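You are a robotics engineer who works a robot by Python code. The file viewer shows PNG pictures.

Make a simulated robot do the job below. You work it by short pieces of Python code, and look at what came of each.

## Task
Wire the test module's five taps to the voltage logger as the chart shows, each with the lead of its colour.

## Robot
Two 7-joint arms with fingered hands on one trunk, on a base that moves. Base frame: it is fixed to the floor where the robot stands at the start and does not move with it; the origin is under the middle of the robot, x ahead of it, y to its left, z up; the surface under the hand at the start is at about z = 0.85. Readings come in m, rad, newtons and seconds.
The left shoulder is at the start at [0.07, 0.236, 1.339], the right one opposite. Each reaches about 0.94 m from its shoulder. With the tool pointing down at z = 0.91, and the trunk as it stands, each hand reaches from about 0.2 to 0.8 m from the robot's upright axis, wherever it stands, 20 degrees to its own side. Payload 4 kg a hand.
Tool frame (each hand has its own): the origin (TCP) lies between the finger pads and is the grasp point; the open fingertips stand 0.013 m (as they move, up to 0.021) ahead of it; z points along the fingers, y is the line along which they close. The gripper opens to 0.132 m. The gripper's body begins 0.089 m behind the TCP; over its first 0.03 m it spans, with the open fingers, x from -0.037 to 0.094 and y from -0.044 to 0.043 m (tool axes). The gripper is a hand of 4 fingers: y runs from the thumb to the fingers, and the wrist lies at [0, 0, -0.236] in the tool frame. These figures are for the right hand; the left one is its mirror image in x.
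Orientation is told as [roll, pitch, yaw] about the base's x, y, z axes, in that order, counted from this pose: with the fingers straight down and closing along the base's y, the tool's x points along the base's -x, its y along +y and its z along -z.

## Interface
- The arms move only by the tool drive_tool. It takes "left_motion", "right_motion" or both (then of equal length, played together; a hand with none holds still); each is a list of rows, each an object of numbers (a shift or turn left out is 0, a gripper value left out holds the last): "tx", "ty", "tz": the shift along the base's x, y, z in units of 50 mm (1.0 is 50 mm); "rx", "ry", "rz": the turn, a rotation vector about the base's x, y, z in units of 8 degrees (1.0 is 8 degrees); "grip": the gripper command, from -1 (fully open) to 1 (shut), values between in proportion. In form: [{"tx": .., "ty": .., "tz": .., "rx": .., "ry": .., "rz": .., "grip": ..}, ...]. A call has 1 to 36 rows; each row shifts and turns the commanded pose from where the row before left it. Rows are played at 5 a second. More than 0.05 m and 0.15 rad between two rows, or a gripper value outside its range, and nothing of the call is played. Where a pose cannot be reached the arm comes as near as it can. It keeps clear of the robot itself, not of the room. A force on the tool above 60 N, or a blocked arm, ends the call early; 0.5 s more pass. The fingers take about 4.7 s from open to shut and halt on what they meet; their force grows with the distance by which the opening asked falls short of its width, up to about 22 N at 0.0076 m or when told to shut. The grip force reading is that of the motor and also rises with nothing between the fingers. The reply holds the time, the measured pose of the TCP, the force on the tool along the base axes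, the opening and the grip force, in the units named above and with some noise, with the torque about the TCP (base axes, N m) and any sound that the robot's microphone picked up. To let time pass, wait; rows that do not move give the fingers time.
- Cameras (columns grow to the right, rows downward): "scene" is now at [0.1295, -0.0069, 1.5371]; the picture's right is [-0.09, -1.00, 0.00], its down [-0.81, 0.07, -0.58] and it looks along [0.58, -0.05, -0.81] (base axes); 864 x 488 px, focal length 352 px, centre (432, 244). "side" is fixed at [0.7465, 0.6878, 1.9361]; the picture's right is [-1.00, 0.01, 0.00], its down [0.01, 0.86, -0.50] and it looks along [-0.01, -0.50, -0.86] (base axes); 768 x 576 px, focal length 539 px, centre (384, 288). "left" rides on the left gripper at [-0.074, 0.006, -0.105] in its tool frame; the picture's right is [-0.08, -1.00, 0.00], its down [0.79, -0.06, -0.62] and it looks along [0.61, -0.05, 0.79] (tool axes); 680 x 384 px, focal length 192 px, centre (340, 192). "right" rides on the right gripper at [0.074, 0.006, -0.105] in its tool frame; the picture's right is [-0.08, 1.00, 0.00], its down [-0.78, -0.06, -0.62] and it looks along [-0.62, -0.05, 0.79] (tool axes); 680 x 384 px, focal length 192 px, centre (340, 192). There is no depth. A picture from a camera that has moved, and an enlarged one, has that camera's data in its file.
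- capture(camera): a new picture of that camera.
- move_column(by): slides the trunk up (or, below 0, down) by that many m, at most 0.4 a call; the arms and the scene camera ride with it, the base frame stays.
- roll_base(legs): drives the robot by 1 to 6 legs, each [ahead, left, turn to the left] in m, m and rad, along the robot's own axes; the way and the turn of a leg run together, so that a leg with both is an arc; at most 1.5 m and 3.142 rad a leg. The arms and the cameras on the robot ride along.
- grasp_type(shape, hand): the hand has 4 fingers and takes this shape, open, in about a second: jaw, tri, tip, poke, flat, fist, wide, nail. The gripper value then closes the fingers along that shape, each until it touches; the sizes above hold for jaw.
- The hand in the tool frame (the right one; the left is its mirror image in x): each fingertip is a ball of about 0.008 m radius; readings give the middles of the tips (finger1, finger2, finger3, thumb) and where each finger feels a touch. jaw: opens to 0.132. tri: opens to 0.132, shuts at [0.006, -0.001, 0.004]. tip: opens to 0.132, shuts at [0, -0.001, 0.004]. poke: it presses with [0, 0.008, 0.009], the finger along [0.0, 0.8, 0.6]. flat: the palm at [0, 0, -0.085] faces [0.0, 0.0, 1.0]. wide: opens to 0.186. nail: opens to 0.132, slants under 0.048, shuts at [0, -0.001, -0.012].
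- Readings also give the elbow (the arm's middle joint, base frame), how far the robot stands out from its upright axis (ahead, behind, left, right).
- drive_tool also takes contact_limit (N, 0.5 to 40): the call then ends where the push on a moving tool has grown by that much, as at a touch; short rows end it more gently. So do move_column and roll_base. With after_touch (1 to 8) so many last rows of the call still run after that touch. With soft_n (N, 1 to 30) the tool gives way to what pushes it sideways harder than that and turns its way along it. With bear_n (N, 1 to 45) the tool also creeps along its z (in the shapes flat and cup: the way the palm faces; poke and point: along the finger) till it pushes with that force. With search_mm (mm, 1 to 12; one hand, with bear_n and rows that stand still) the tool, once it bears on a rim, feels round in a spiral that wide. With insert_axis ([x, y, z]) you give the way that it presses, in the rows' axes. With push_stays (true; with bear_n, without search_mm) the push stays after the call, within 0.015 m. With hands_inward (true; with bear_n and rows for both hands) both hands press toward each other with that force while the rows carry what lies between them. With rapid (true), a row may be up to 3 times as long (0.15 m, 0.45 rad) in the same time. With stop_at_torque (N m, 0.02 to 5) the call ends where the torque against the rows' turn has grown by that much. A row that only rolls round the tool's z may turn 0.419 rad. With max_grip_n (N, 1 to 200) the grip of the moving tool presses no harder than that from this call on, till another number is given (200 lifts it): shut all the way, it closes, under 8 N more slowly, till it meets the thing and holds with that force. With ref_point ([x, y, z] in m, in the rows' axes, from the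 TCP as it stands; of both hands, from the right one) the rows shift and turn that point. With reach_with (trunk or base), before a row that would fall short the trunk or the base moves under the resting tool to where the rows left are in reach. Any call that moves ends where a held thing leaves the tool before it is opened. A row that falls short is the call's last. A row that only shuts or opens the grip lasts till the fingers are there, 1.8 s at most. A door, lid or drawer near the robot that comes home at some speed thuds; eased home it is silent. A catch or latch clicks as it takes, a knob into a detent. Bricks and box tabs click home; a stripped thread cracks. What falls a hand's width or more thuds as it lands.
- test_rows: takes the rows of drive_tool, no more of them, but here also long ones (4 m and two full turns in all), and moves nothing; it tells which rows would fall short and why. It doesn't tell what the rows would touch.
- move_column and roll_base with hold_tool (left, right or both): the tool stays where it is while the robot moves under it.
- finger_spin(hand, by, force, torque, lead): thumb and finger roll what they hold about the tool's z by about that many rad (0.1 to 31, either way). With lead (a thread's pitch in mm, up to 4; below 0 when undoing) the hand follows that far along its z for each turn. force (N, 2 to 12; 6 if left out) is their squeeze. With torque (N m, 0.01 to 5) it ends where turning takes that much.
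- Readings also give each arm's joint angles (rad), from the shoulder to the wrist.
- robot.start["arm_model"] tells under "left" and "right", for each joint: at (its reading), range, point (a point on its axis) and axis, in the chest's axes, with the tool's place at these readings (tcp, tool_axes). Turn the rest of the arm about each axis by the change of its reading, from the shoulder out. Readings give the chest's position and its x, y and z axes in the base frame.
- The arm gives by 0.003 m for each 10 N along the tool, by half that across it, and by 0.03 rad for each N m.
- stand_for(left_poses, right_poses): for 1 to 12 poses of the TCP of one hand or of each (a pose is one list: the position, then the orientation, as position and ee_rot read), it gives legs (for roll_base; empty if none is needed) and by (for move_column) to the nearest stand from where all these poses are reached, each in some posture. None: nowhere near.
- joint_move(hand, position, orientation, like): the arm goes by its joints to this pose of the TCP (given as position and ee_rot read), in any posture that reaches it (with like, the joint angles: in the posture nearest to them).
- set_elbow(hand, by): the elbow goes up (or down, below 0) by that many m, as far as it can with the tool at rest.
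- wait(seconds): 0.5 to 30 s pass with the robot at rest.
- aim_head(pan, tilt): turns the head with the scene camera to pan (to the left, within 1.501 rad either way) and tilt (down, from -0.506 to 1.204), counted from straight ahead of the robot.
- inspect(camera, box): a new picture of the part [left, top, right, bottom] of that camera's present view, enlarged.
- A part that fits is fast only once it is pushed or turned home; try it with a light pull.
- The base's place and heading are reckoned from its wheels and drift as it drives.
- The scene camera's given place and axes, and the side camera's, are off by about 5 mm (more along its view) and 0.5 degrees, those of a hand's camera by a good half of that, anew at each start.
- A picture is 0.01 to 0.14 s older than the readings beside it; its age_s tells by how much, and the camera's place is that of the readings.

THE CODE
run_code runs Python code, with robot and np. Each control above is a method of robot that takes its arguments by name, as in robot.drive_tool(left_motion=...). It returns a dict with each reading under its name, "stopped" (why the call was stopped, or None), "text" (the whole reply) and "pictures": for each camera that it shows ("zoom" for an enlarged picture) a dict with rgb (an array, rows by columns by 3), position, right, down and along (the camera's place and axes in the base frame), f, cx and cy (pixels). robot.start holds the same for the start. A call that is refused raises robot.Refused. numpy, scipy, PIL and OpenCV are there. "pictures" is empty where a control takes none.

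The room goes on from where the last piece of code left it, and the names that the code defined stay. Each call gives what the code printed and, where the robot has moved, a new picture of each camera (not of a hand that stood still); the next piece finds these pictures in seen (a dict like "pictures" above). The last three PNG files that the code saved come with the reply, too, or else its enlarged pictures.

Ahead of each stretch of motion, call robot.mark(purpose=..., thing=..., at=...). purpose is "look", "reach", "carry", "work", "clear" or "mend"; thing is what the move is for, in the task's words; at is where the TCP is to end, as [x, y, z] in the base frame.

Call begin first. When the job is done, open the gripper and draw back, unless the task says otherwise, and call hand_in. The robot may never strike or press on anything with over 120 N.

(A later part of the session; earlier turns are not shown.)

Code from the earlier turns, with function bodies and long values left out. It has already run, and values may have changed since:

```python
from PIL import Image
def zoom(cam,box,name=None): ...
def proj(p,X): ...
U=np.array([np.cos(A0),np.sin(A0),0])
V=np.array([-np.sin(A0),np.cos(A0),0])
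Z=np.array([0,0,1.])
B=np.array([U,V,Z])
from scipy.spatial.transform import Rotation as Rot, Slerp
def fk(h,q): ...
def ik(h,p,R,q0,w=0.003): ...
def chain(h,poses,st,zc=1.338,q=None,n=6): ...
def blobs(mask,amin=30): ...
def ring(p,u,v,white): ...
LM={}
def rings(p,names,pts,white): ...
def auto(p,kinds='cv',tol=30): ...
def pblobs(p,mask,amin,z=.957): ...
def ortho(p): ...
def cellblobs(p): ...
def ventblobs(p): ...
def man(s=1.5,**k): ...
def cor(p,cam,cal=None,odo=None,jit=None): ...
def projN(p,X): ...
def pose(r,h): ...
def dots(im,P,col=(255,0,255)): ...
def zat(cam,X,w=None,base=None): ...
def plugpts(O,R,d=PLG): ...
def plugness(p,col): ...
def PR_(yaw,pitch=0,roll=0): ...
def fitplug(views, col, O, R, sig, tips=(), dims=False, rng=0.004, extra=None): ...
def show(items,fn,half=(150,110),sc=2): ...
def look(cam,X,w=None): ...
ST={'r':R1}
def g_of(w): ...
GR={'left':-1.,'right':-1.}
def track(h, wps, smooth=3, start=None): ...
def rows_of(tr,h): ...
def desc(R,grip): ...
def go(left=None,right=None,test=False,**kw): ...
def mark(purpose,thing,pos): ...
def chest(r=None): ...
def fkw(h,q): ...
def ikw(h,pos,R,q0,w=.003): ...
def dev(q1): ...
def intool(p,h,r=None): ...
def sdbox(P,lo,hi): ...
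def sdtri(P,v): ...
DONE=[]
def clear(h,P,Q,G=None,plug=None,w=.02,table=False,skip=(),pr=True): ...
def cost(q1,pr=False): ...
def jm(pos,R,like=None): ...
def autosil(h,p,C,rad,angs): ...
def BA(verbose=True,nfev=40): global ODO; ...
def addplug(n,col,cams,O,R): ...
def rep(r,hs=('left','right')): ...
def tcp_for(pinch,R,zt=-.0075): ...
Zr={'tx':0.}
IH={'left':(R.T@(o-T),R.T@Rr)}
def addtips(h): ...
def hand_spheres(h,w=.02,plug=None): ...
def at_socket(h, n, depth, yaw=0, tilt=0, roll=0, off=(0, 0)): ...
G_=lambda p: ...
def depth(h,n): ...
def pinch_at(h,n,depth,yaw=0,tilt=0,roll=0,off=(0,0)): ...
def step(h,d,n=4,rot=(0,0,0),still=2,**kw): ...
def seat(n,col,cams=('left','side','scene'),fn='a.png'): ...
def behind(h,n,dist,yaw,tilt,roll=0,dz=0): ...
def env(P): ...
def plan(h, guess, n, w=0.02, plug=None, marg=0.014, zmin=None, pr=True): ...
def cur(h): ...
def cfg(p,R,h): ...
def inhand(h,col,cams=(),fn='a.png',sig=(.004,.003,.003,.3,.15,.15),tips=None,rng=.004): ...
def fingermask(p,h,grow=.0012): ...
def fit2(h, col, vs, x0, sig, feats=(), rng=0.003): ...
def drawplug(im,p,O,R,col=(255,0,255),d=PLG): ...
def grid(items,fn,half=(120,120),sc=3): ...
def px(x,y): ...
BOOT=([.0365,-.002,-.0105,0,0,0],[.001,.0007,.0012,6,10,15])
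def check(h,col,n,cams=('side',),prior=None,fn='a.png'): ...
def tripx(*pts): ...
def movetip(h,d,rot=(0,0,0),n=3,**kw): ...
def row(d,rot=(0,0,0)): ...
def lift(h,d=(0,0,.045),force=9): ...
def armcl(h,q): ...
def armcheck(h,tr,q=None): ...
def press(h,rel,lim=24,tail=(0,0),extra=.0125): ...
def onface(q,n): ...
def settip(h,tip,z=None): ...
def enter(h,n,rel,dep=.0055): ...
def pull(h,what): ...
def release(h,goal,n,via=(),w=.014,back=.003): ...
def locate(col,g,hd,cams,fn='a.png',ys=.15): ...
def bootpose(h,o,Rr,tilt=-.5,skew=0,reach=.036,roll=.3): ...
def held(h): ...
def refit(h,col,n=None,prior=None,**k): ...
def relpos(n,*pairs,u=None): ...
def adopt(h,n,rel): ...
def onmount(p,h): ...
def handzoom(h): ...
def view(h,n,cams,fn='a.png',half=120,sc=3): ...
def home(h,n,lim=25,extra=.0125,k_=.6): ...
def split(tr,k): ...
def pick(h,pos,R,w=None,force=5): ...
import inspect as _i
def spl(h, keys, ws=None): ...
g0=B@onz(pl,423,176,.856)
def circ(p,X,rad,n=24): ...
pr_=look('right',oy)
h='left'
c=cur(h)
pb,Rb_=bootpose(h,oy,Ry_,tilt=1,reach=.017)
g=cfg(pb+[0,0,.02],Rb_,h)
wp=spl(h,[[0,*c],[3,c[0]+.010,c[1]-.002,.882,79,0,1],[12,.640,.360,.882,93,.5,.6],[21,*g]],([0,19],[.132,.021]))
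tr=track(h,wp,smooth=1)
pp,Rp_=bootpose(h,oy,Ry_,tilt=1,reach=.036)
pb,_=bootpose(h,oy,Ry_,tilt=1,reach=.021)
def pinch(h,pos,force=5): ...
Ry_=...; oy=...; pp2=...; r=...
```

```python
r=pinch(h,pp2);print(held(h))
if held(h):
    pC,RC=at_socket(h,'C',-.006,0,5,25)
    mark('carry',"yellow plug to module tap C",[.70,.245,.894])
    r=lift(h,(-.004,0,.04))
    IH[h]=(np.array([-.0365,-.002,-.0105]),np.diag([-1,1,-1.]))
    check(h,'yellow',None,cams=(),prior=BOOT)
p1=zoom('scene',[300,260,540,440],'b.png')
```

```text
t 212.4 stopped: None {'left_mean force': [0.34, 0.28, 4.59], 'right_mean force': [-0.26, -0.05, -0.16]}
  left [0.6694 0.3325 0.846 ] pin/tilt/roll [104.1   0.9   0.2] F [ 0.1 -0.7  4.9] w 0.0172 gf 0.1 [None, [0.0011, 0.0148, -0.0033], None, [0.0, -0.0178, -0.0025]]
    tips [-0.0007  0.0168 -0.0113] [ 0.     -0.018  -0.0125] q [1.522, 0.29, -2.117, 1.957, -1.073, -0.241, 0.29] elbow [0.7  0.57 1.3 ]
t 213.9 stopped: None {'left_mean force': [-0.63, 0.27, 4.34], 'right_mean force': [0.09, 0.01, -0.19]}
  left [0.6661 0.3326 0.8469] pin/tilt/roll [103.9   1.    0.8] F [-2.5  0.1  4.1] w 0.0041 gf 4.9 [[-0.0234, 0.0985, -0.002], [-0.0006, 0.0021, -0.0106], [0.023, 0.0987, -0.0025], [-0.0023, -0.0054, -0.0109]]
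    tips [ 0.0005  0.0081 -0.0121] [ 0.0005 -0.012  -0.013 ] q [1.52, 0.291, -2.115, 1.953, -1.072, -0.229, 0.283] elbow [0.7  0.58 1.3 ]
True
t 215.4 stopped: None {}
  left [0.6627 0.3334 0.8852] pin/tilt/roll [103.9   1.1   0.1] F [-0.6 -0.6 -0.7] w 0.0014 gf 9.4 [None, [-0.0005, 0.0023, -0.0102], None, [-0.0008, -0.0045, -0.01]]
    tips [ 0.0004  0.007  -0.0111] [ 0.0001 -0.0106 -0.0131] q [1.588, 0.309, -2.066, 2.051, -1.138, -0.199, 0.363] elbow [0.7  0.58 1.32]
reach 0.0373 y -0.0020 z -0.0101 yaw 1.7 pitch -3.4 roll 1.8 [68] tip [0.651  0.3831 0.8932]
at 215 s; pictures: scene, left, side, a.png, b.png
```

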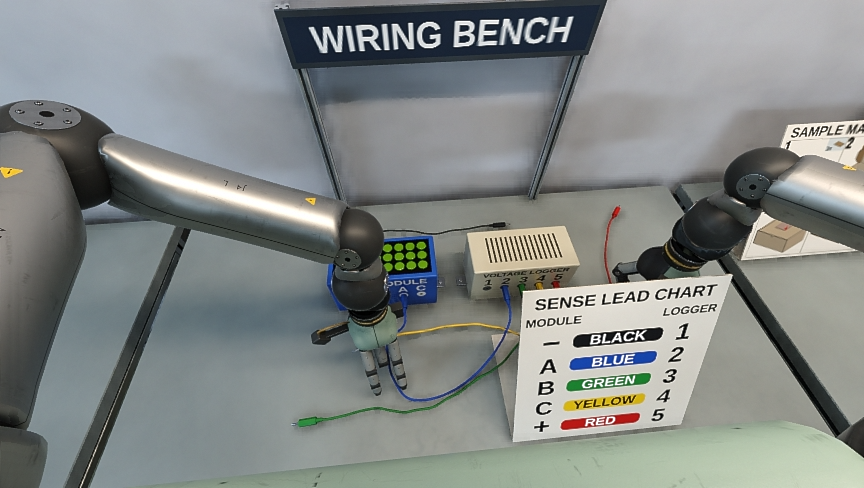

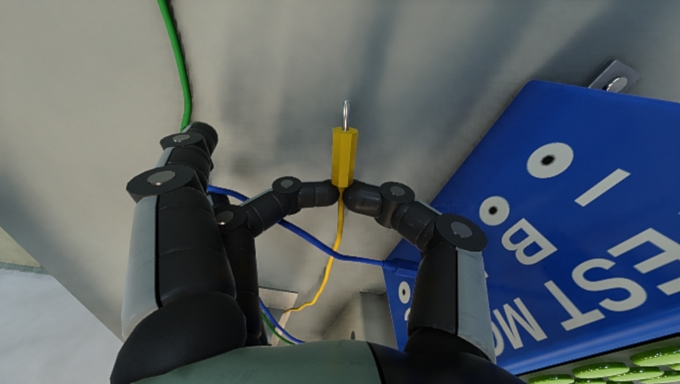

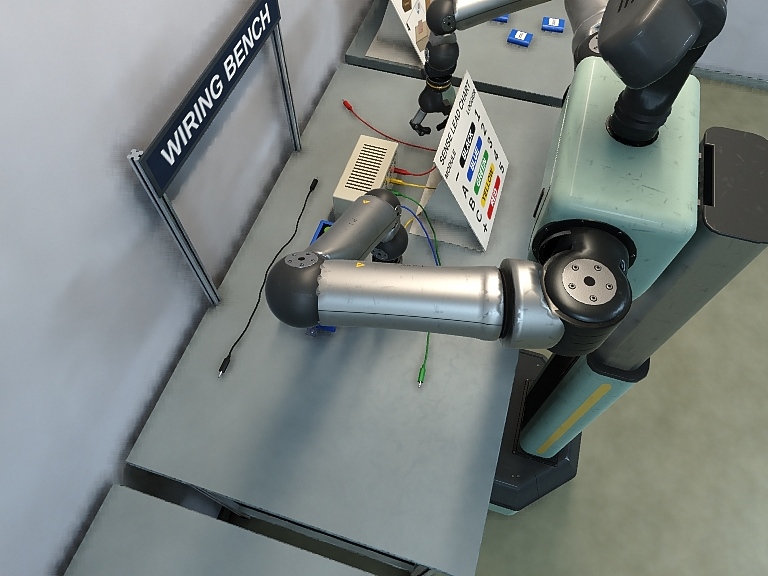

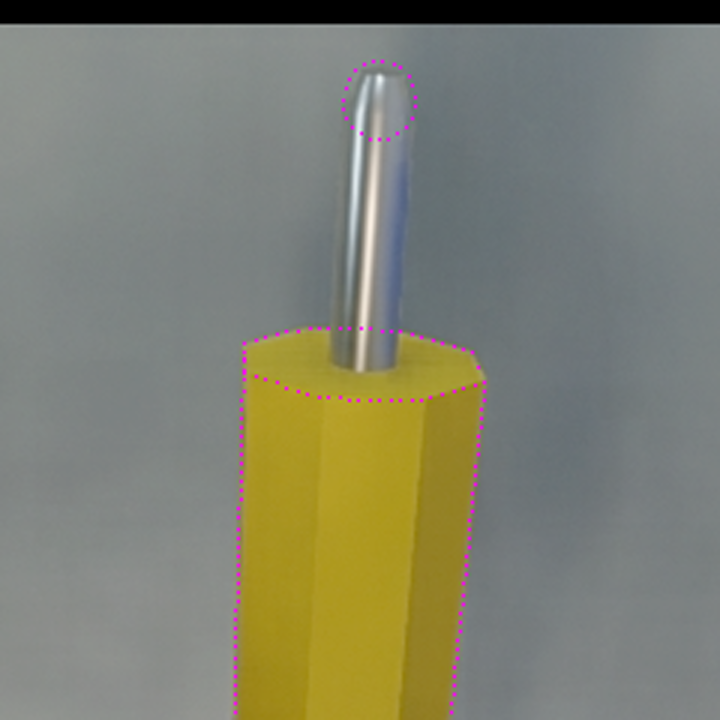

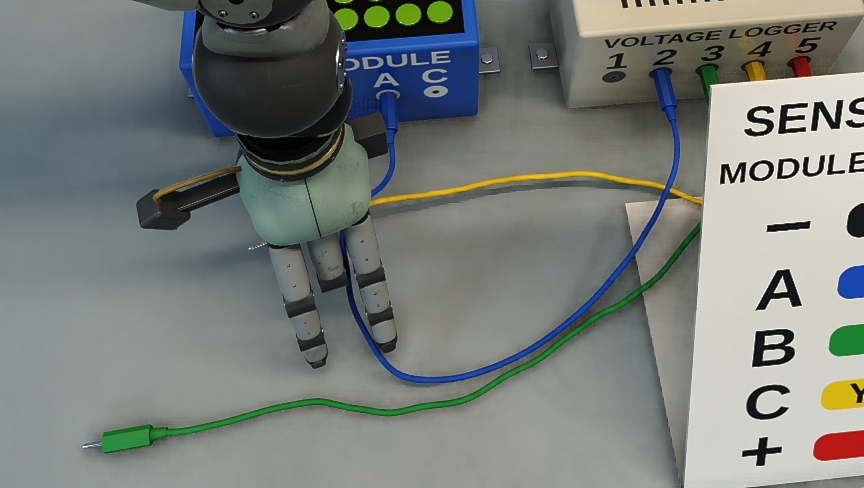

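```python
c=cur(h);pC,RC=at_socket(h,'C',-.024,-2.5,9,25);g=cfg(pC,RC,h);print(c,g)
wp=spl(h,[[0,*c],[4,.650,.326,.928,92,2,3],[10,.640,.285,.943,52,5,12],[16,.652,.248,.920,12,8,22],[19,.668,g[1],.897,0,9,25],[22,*g]])
tr=track(h,wp,smooth=1);clear(h,*tr,plug=IH[h],table=True);armcheck(h,tr)
print(max(Rot.from_matrix(a@b.T).magnitude() for a,b in zip(tr[1][1:],tr[1])))
a=B@RC@IH[h][1][:,0];print(np.degrees(a))
tr=tuple(x+[x[-1]] for x in tr)
r=go(left=tr,max_grip_n=13)
check(h,'yellow','C',cams=(),fn='b.png')
view(h,'C',('left','right'))
```

```text
[np.float64(0.6627182054599682), np.float64(0.33338840734482583), np.float64(0.8852), np.float64(103.9), np.float64(1.1), np.float64(0.1)] [np.float64(0.6833690470083311), np.float64(0.2532589232512464), np.float64(0.886567849020762), np.float64(-2.5), np.float64(9.0), np.float64(25.0)]
left clear {'module': (0.0193, 'cam', 22), 'board': (-0.0009, 'wrist', 18), 'plugA': (0.0099, 'finger', 22), 'table': (0.0245, 'idle', 0)}
arm clearance -0.000 ik err 0.000 [ 1.68 -0.4  -2.23  1.61 -1.32  0.08 -1.25] elbow [0.6714 0.3382 1.348 ]
0.13569210508868373
[56.9126 -3.3125  5.7259]
t 220.1 stopped: None {}
  left [0.6847 0.2527 0.8864] pin/tilt/roll [-2.1  9.1 25.3] F [ 0.2 -0.9  0. ] w 0.0004 gf 4.8 [None, [-0.0016, 0.0021, -0.0091], None, [-0.0008, -0.0049, -0.0093]]
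    tips [ 0.0004  0.007  -0.0111] [ 0.0002 -0.0117 -0.0116] q [1.688, -0.412, -2.241, 1.614, -1.318, 0.089, -1.239] elbow [0.67 0.34 1.35]
reach 0.0371 y -0.0019 z -0.0100 yaw 0.6 pitch -5.4 roll 1.3 [61] tip [0.7338 0.244  0.8978]
  tip in socket (mm) [-22.7  -0.3  -2.1] pinch [-73.7   2.5  -5.4] torque [ 0.01  0.01 -0.03]
  tip in socket (mm) [-22.7  -0.3  -2.1] pinch [-73.7   2.5  -5.4] torque [ 0.01  0.01 -0.03]
at 220 s; pictures: scene, left, side, b.png, a.png
```

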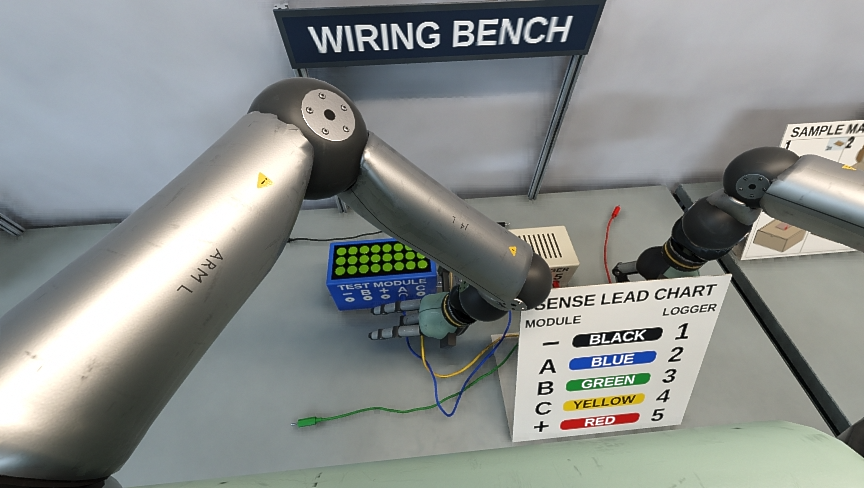

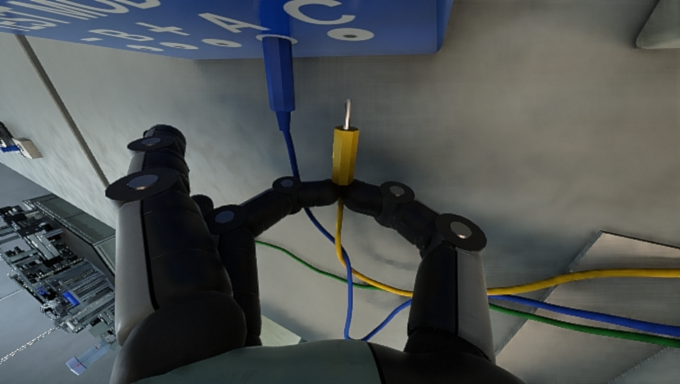

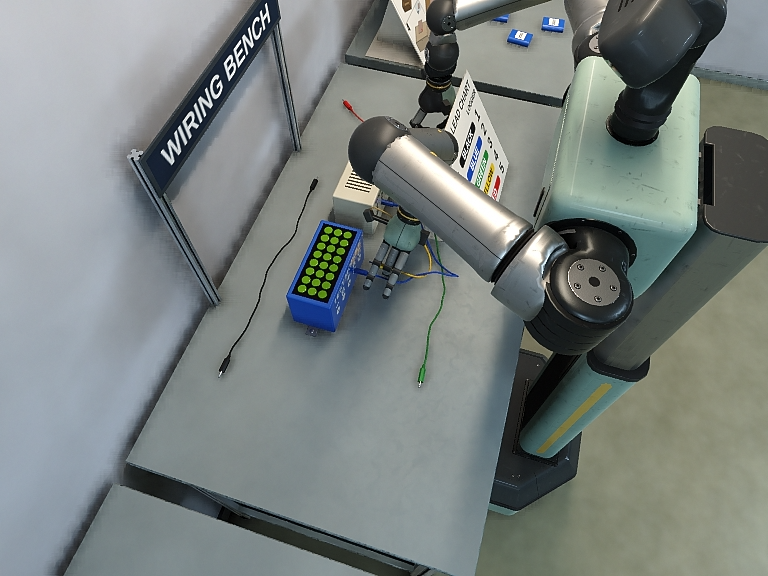

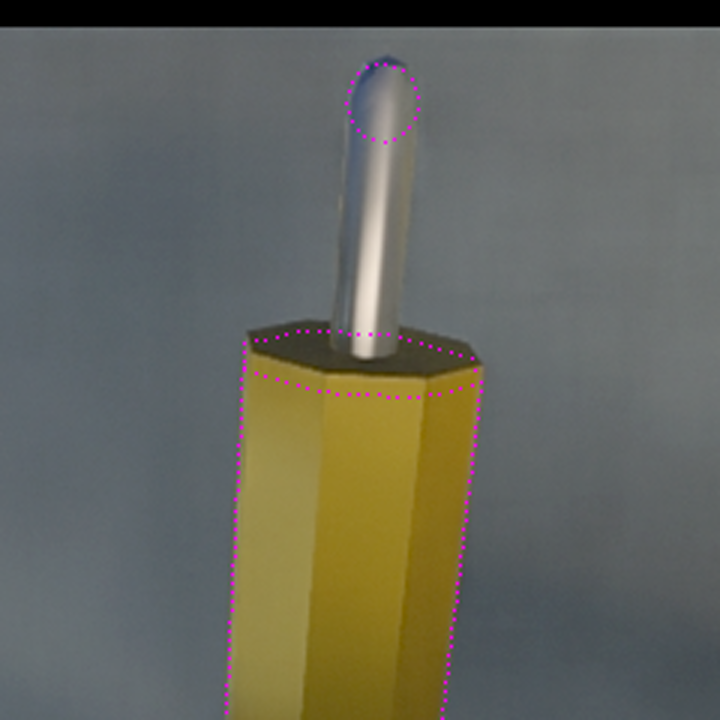

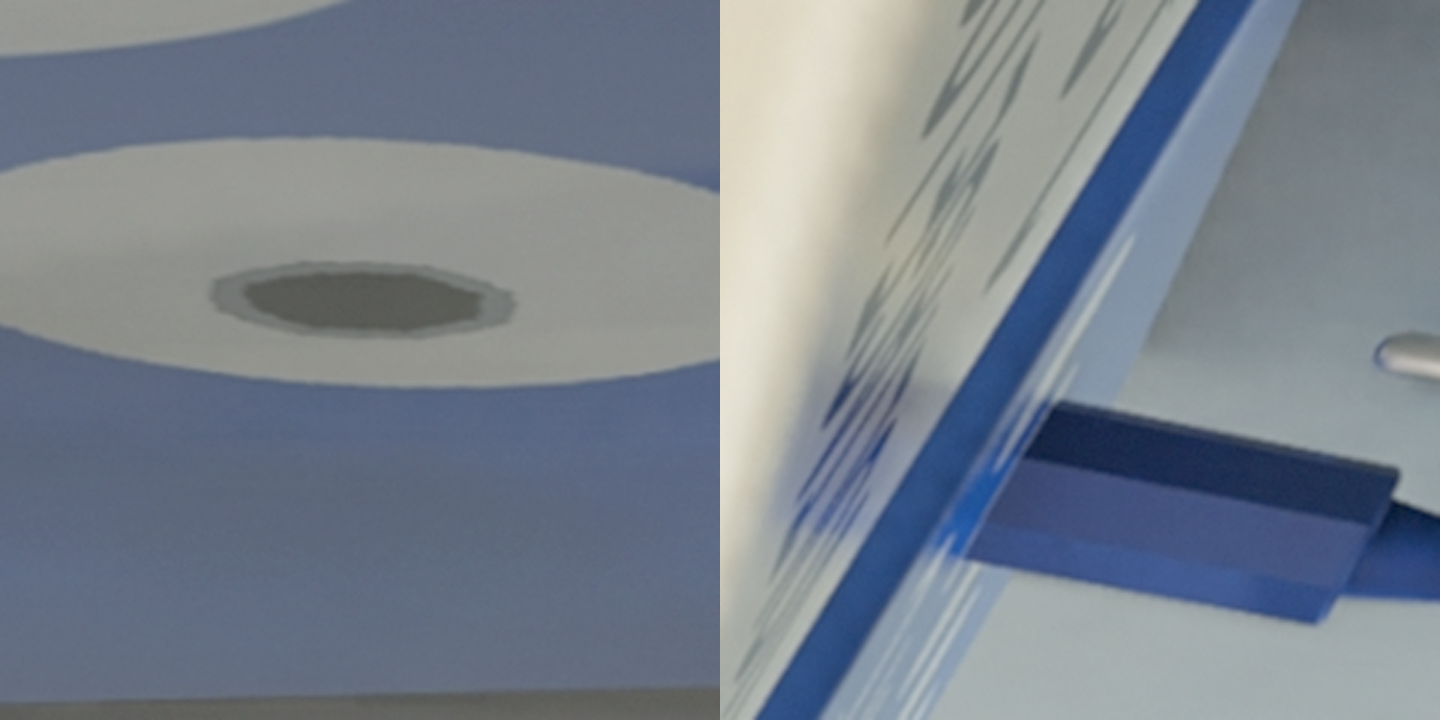

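```python
pA=p1;pB=zoom('scene',[300,260,540,440]);
def chartpt(p,X): return proj(cor(p,'scene'),B.T@np.array(X))
print(chartpt(pA,[.635,.109,1.115]),chartpt(pB,[.635,.109,1.115]))
Image.fromarray(np.hstack([pA['rgb'][40:300,600:864],pB['rgb'][40:300,600:864]])).resize((1056,520)).save('b.png')
def view2(h,n,cams,back=.012,ws=(None,None),fn='a.png',half=120,sc=3):
    vs=[look(c,LM[n]-U*back,w) for c,w in zip(cams,ws)];ST['vs']=vs;depth(h,n)
    grid([(p,LM[n]+Z*.3,np.eye(3),LM[n]-U*back) for p in vs],fn,(half,half),sc)
view2(h,'C',('left','right'),ws=(260,None))
ps=look('side',LM['C']-U*.012);Image.fromarray(ps['rgb']).save('c.png')
```

```text
[709.1364  83.4562] [707.0631  83.2169]
  tip in socket (mm) [-22.7  -0.3  -2.1] pinch [-73.7   2.5  -5.4] torque [ 0.01  0.01 -0.03]
at 220 s; pictures: b.png, a.png, c.png
```

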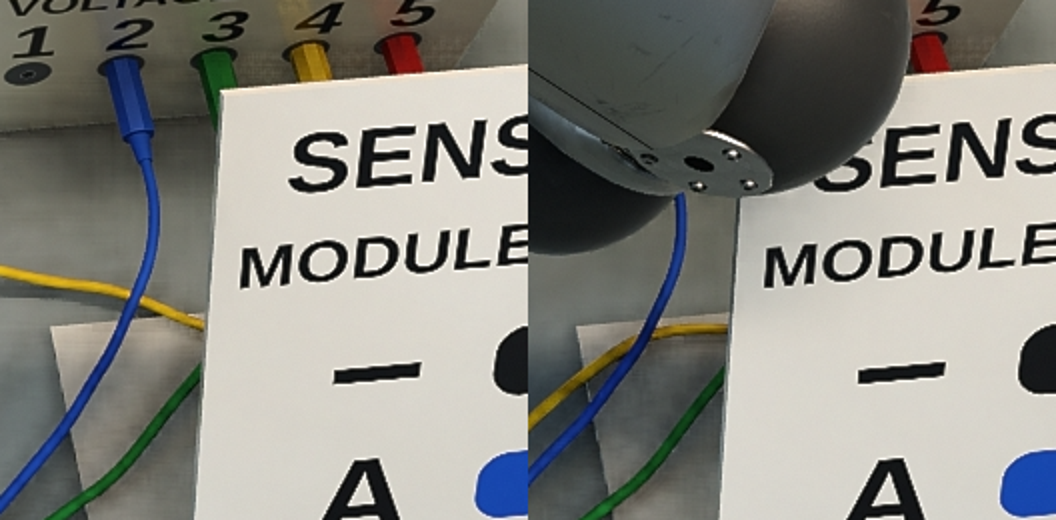

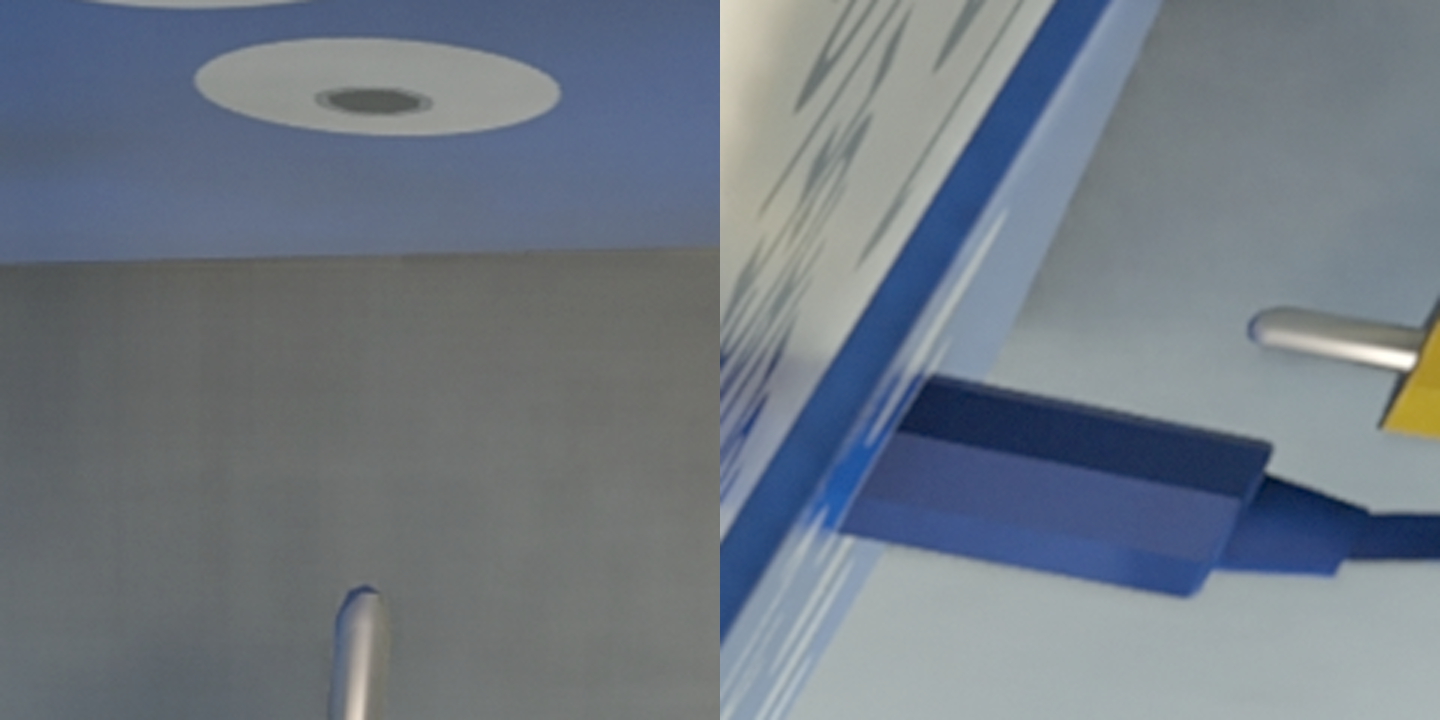

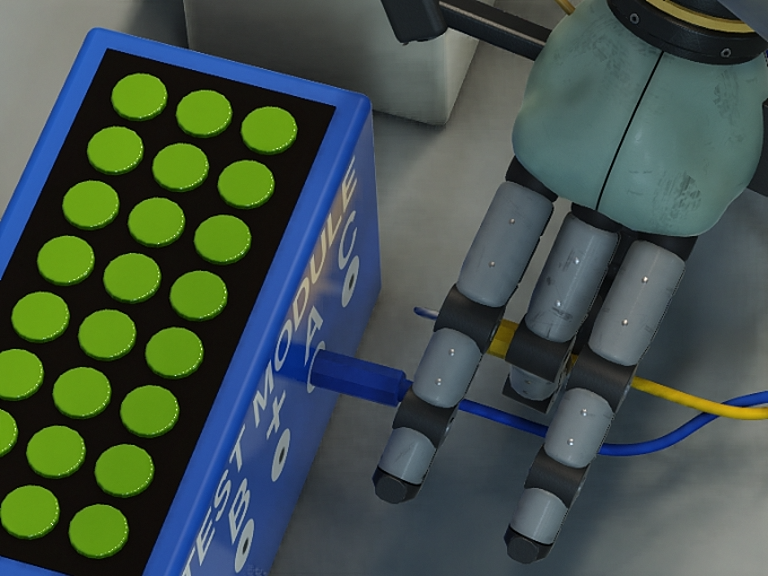

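```python
rel=relpos('C',((364,587),(374,101)),((1247,328),(974,275)))
adopt(h,'C',rel)
T,R=pose(ST['r'],h);a=B@R@IH[h][1][:,0];print(np.degrees(a))
```

```text
tip from socket (mm) [-21.8  -1.   -0. ] [0.0, 0.0]
plug heading/pitch [-3.7669  5.8964] [-0.0382 -0.0013 -0.0079]
[56.8669 -3.7669  5.8964]
at 220 s; pictures: none, as the robot has not moved
```

```python
r=movetip(h,np.array([-.0028,0,0])-rel,rot=(0,3.3,2.5),n=6,still=1,contact_limit=3)
view2(h,'C',('side','right'),back=.006,half=60,sc=6)
pr_=look('right',LM['C']-U*.015);Image.fromarray(pr_['rgb']).save('b.png')
```

```text
t 221.9 stopped: None {}
  left [0.7028 0.2526 0.8884] pin/tilt/roll [-1.5  5.3 25.2] F [-0.7 -0.1  0.5] w 0.0004 gf 4.5 [None, [-0.0007, 0.0021, -0.0088], None, [-0.0007, -0.0048, -0.0093]]
    tips [ 0.0004  0.007  -0.0111] [ 0.0002 -0.0117 -0.0116] q [1.688, -0.389, -2.246, 1.52, -1.309, 0.171, -1.339] elbow [0.67 0.34 1.35]
  tip in socket (mm) [-2.6  1.  -1.1] pinch [-54.8   2.3  -3.3] torque [-0.02 -0.03 -0.01]
at 222 s; pictures: scene, left, side, a.png, b.png
```

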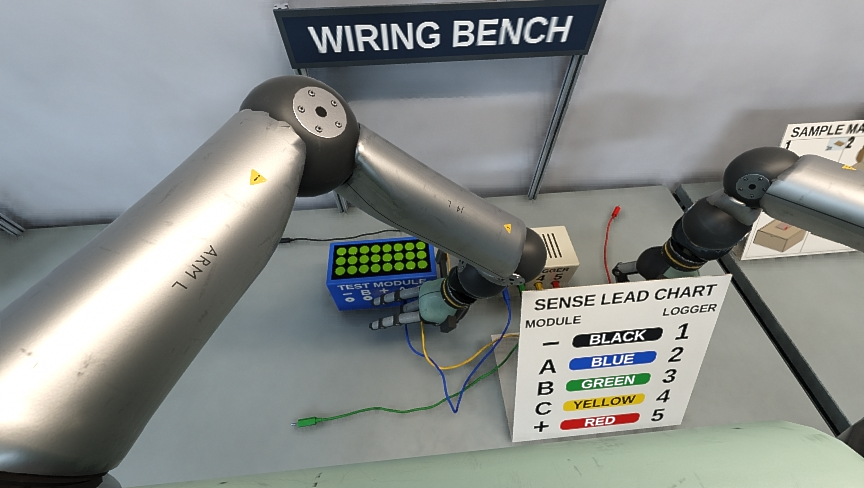

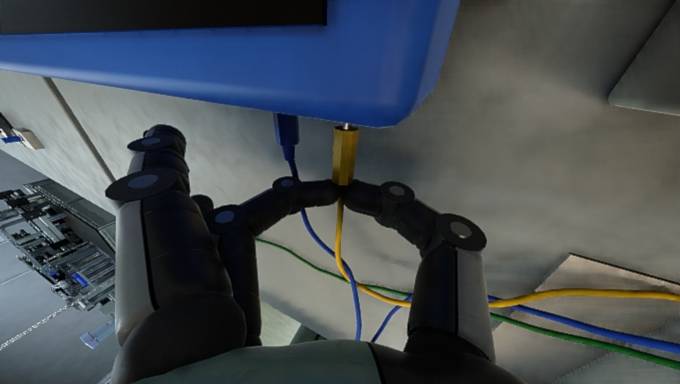

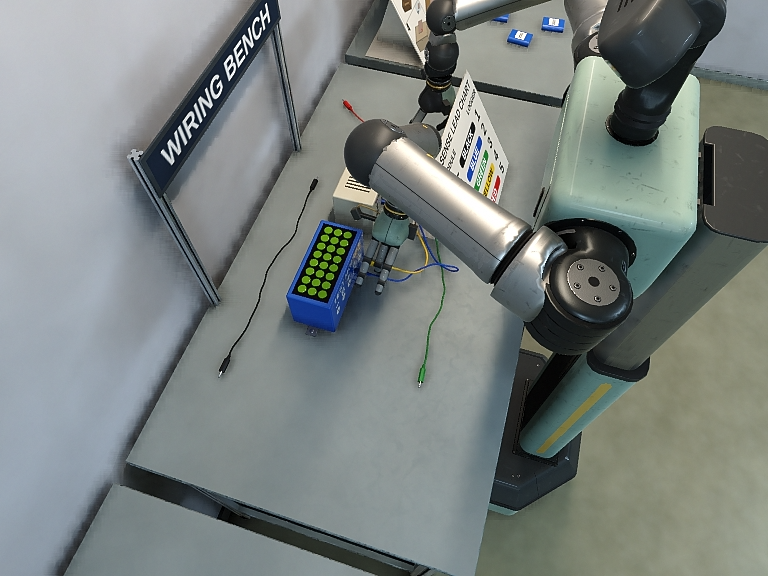

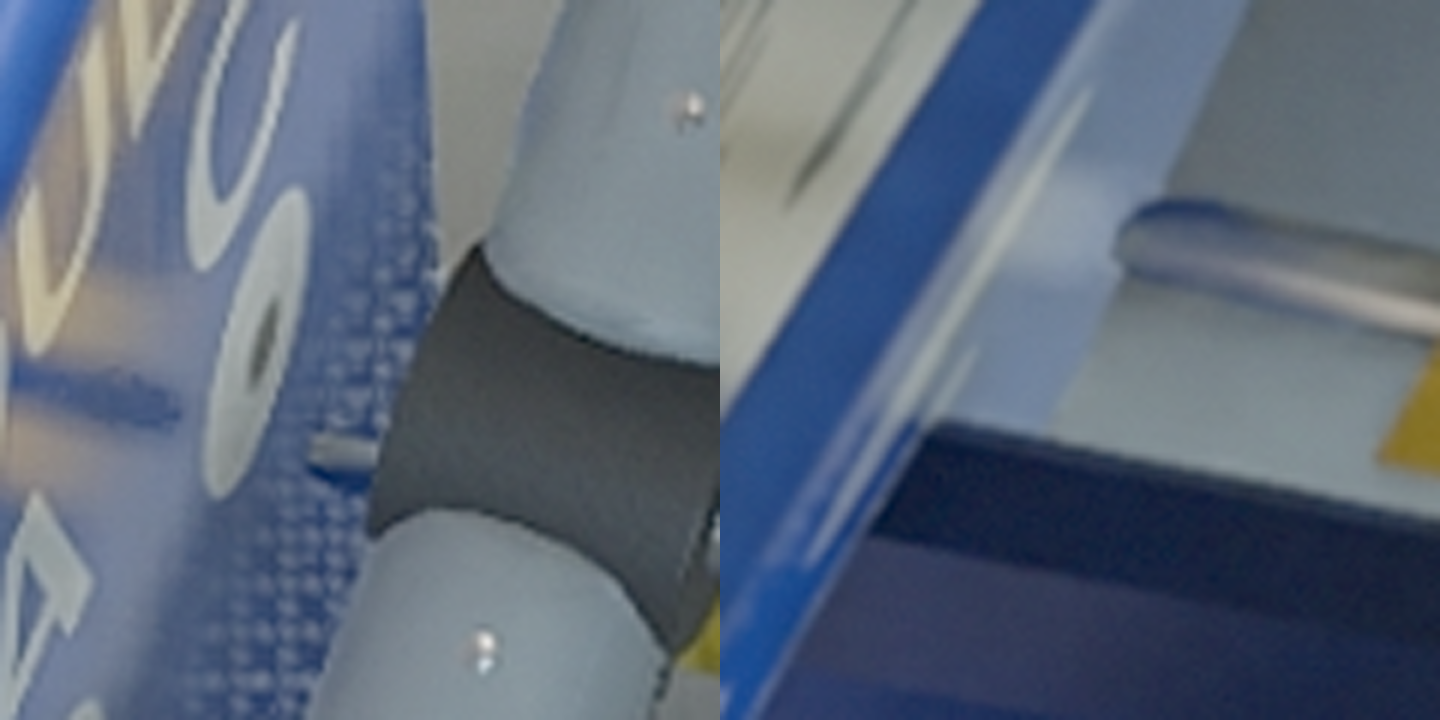

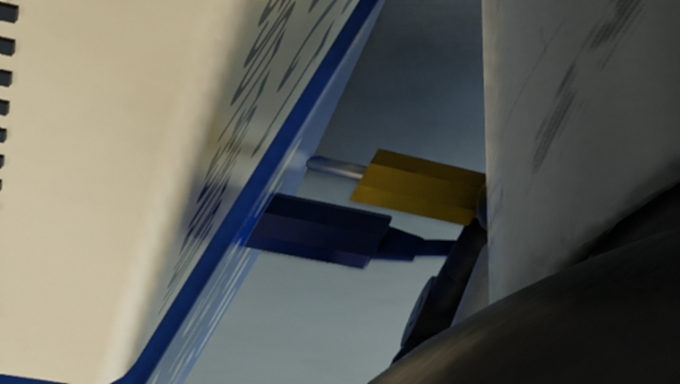

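```python
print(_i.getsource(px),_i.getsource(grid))
vs=ST['vs']
t=np.linspace(0,6.283,73)
for i,p in enumerate(vs):
    Q=projN(p,LM['C']+.01*(np.outer(np.cos(t),V)+np.outer(np.sin(t),Z)));c0=proj(p,LM['C'])
    print(i,(Q[Q[:,1].argmin()]-c0)*6,(Q[Q[:,1].argmax()]-c0)*6,[(proj(p,LM['C']+d*.001)-c0)*6 for d in (U,V,Z)])
p=vs[1];Q=projN(p,LM['A']+.0062*(np.outer(np.cos(t),V)+np.outer(np.sin(t),Z)));print((Q[Q[:,1].argmin()]-proj(p,LM['C']))*6)
```

```text
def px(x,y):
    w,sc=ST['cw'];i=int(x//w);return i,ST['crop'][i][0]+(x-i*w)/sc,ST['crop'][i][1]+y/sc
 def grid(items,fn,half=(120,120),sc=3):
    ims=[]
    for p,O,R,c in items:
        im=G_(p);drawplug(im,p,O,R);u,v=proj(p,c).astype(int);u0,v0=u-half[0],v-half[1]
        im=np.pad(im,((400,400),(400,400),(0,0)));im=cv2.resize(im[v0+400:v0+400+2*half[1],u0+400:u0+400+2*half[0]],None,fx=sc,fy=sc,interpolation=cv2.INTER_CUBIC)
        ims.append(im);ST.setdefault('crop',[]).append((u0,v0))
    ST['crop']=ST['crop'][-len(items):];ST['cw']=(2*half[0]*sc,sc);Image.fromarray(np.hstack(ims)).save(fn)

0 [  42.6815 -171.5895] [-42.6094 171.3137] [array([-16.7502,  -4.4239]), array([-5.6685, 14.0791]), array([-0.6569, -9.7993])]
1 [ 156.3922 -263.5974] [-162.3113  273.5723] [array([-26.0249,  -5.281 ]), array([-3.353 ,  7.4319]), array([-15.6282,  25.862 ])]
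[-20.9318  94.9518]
at 222 s; pictures: none, as the robot has not moved
```

```python
rel=relpos('C',((305,450),(263,343)),((1113,238),(957,322)))
adopt(h,'C',rel)
if np.abs(rel).max()<.008:
    r=movetip(h,np.array([-.002,0,0])-rel,n=3,still=1,contact_limit=3)
    view2(h,'C',('side','right'),back=.006,half=60,sc=6)
```

```text
tip from socket (mm) [-3.5  3.1 -4.9] [0.0001, 0.0001]
plug heading/pitch [ 0.8731 -1.835 ] [-0.037  -0.001  -0.0048]
t 223.0 stopped: None {}
  left [0.7039 0.2482 0.895 ] pin/tilt/roll [-1.6  5.4 25.2] F [-0.6 -0.3  0. ] w 0.0004 gf 4.8 [None, [-0.0006, 0.0011, -0.0088], None, [-0.0011, -0.0051, -0.0092]]
    tips [ 0.0004  0.007  -0.0111] [ 0.0002 -0.0117 -0.0116] q [1.698, -0.394, -2.236, 1.515, -1.316, 0.182, -1.344] elbow [0.67 0.34 1.36]
  tip in socket (mm) [-2.4 -1.5  1.8] pinch [-53.7  -2.1   3.3] torque [-0.01 -0.03  0.  ]
at 223 s; pictures: scene, left, side, a.png
```

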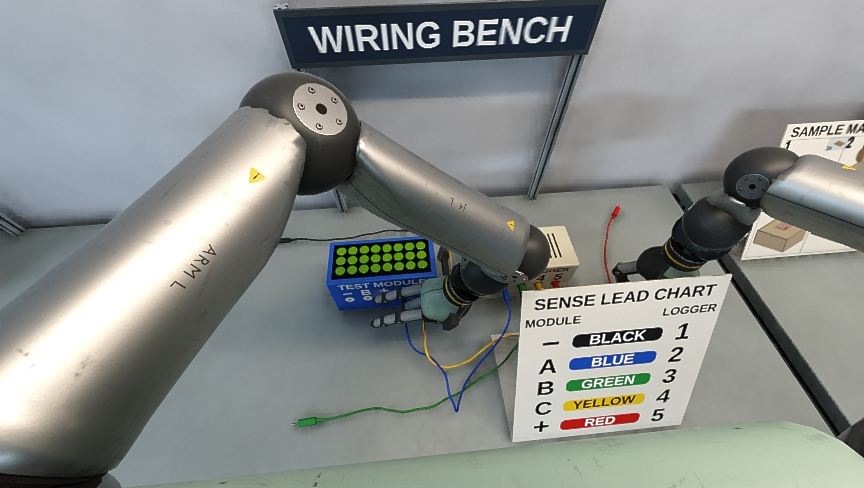

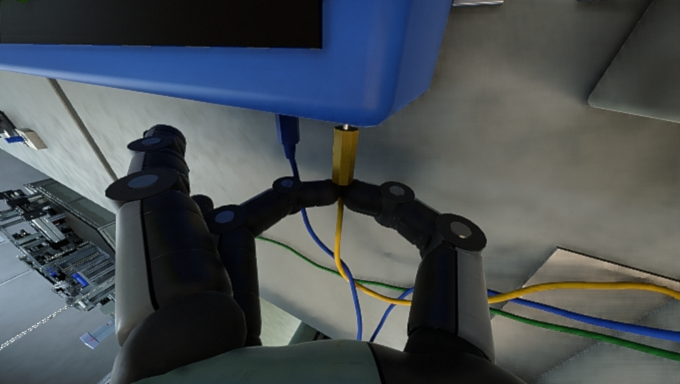

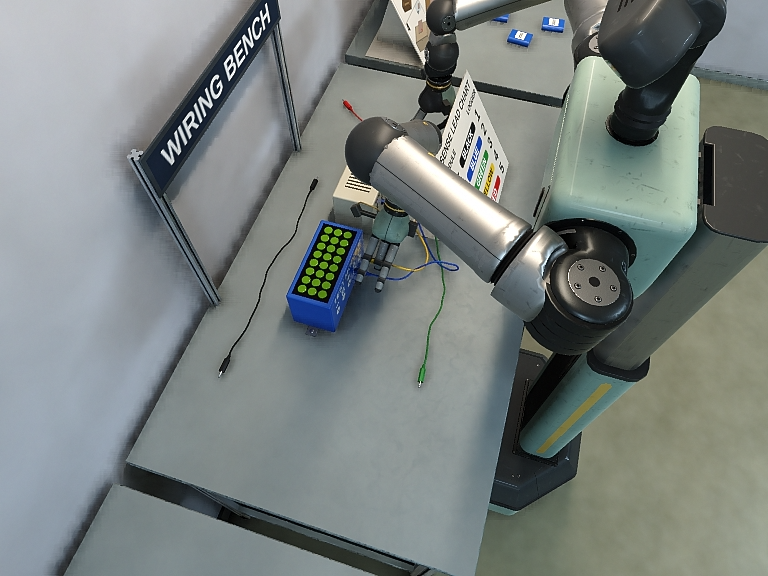

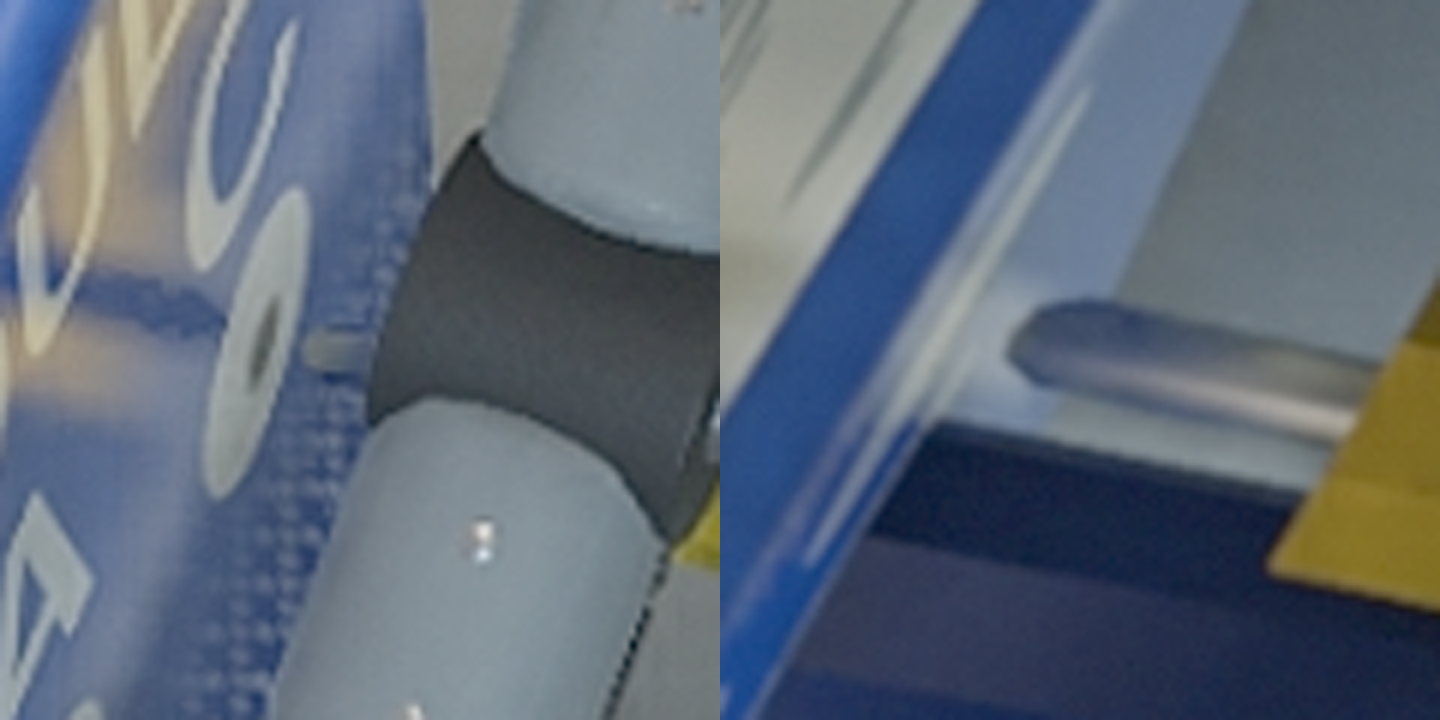

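```python
rel=relpos('C',((302,352),(263,343)),((1006,346),(957,322)));adopt(h,'C',rel)
mark('work','yellow plug into module tap C',B@pose(ST['r'],h)[0]+[.017,0,0])
d=enter(h,'C',rel)
if d[0]>.0025:
    r=home(h,'C',k_=.4)
view2(h,'C',('side','right'),back=.006,half=60,sc=6)
```

```text
tip from socket (mm) [-2.3  0.2  0.4] [0.0001, 0.0001]
plug heading/pitch [ 2.5305 -3.2057] [-0.0369 -0.0004 -0.0034]
t 224.9 stopped: None {}
  left [0.7105 0.2476 0.894 ] pin/tilt/roll [-1.4  5.3 25.3] F [-3.3  0.9 -0.2] w 0.0005 gf 4.9 [None, [-0.0007, 0.0012, -0.0093], None, [-0.0012, -0.0047, -0.009]]
    tips [ 0.0004  0.007  -0.0111] [ 0.0002 -0.0117 -0.0116] q [1.695, -0.396, -2.246, 1.491, -1.312, 0.188, -1.365] elbow [0.67 0.34 1.35]
  tip in socket (mm) [ 4.3 -0.3 -0.7] pinch [-47.1  -2.7   2.3] torque [ 0.01 -0.04  0.01]
t 228.1 stopped: None {'left_mean force': [-17.85, 6.43, 1.23], 'right_mean force': [0.13, 0.13, 0.18], 'heard': 'snap'}
  left [0.7217 0.2491 0.8922] pin/tilt/roll [-2.1  4.7 25.2] F [-20.2   0.7   2. ] w 0.0016 gf 5.6 [None, [-0.0018, 0.0031, -0.0091], None, [-0.0042, -0.0052, -0.0052]]
    tips [ 0.0004  0.007  -0.0111] [-0.0004 -0.0115 -0.0131] q [1.689, -0.396, -2.265, 1.442, -1.299, 0.206, -1.419] elbow [0.67 0.34 1.35]
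  tip in socket (mm) [15.5  1.  -3. ] pinch [-35.9  -1.1   0.5] torque [-0.05 -0.1  -0.09]
  tip in socket (mm) [15.5  1.  -3. ] pinch [-35.9  -1.1   0.5] torque [-0.05 -0.1  -0.09]
at 228 s; pictures: scene, left, side, a.png
```

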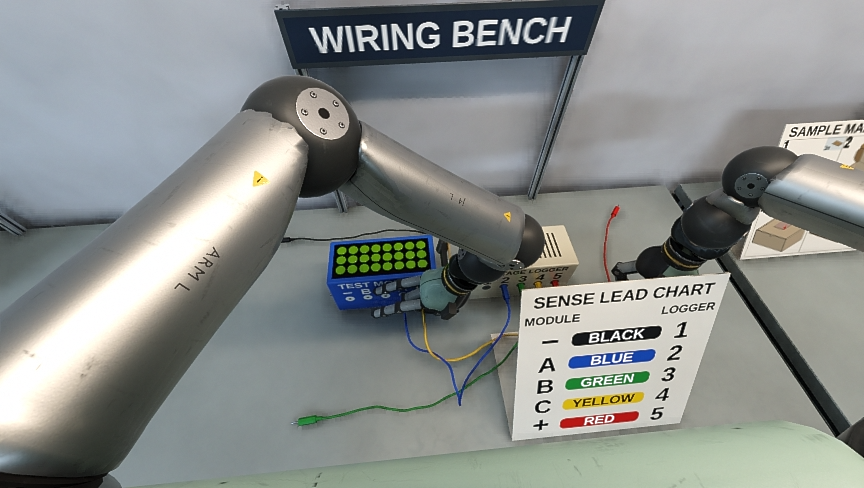

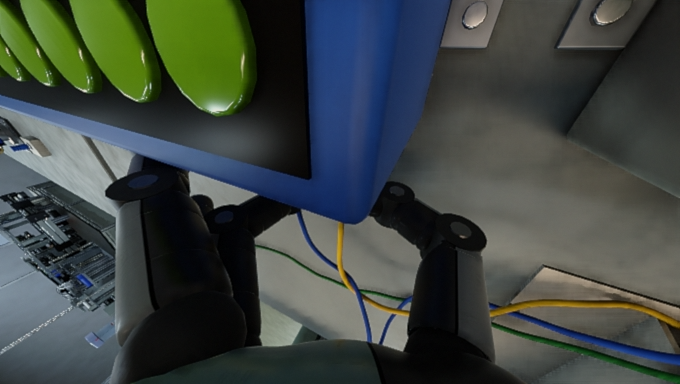

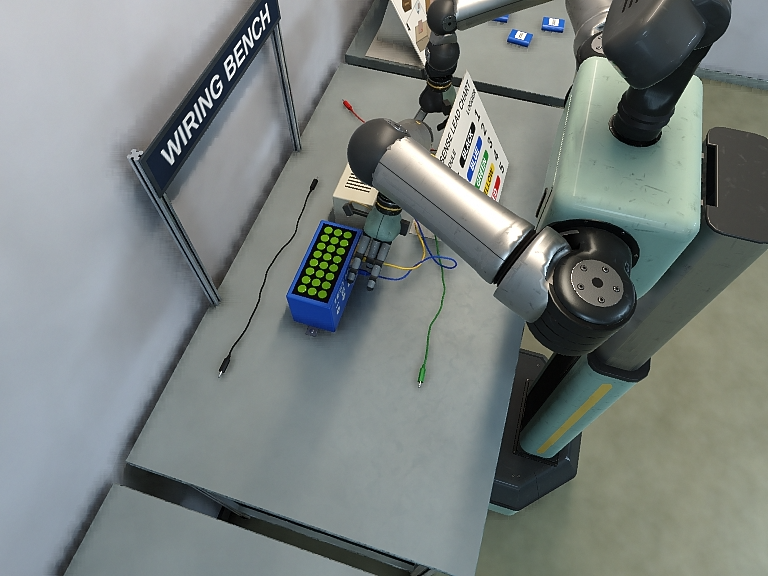

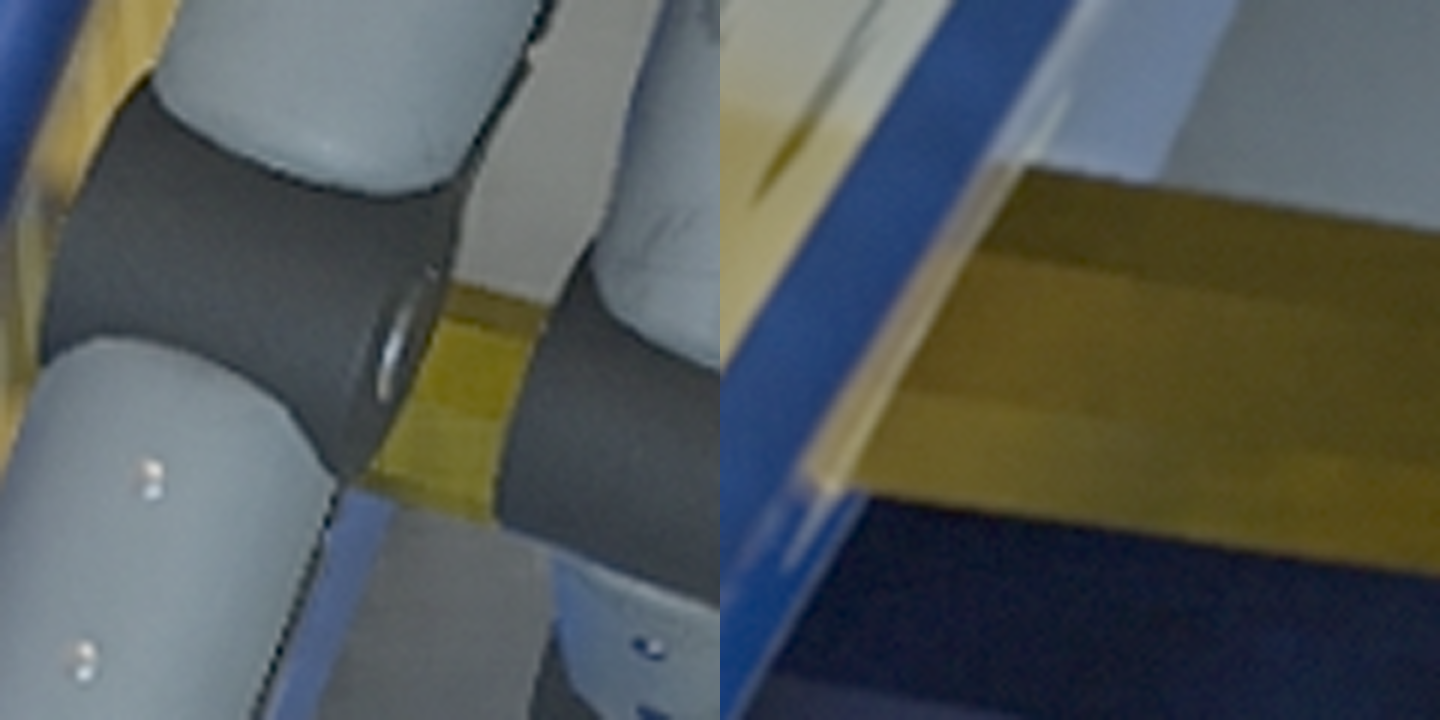

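```python
f=pull('left','yellow plug in module tap C')
if f>1.5: DONE.append('C')
ored,Rred=locate('red',(.94,-.28),-30,['scene','side'],'a.png');print(B@ored)
og,Rgr=locate('green',(.55,.485),100,['scene','side'],'b.png');print(B@og)
r=ST['r'];print({k:v for k,v in r.items() if k not in('pictures','text') and not k.startswith(('left','right'))})
```

```text
t 229.4 stopped: None {'left_mean force': [2.42, -1.88, 0.1], 'right_mean force': [0.04, 0.2, -0.16]}
  left [0.7187 0.2503 0.8915] pin/tilt/roll [-1.3  5.6 25.3] F [ 3.  -1.5  1.4] w 0.0011 gf 5.2 [None, [-0.0007, 0.0008, -0.0079], None, [-0.0001, -0.004, -0.0091]]
    tips [ 0.0004  0.007  -0.0111] [-0.0004 -0.0115 -0.0131] q [1.695, -0.391, -2.253, 1.473, -1.309, 0.188, -1.384] elbow [0.67 0.34 1.35]
pull [ 2.8843 -1.0351  0.1   ]
red front [ 0.94  -0.28   0.856] yaw -30.0 pitch 0.0 roll 0.0 [0] 
red front [ 0.94  -0.28   0.856] yaw -30.0 pitch 0.0 roll 0.0 [0] 
red front [ 0.94  -0.28   0.856] yaw -30.0 pitch 0.0 roll 0.0 [0] 
red front [ 0.94  -0.28   0.856] yaw -30.0 pitch 0.0 roll 0.0 [0] 
[ 0.94  -0.28   0.856]
green front [0.5444 0.4765 0.856 ] yaw 94.4 pitch 0.1 roll -2.4 [100] 
green front [0.5444 0.4765 0.856 ] yaw 94.3 pitch 0.1 roll -0.0 [100] 
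green front [0.5443 0.4767 0.856 ] yaw 94.3 pitch 0.1 roll -0.5 [77] 
green front [0.5443 0.4767 0.856 ] yaw 94.3 pitch 0.2 roll -0.0 [77] 
[0.5443 0.4767 0.856 ]
{'stopped': None, 'time_s': 229.4, 'trunk travel left (down, up)': [-0.813, 0.127], 'robot x, y, heading': [0.3587, 0.1583, -0.31], 'stands out': [0.515, 0.288, 0.307, 0.645], 'chest position': [0.3615, 0.153, 1.3329], 'chest axes': [[0.9512, -0.3085, -0.0035], [0.3085, 0.9512, 0.0026], [0.0025, -0.0035, 1.0]], 'head pan, tilt': [-0.091, 0.946]}
at 229 s; pictures: scene, side, a.png, b.png
```

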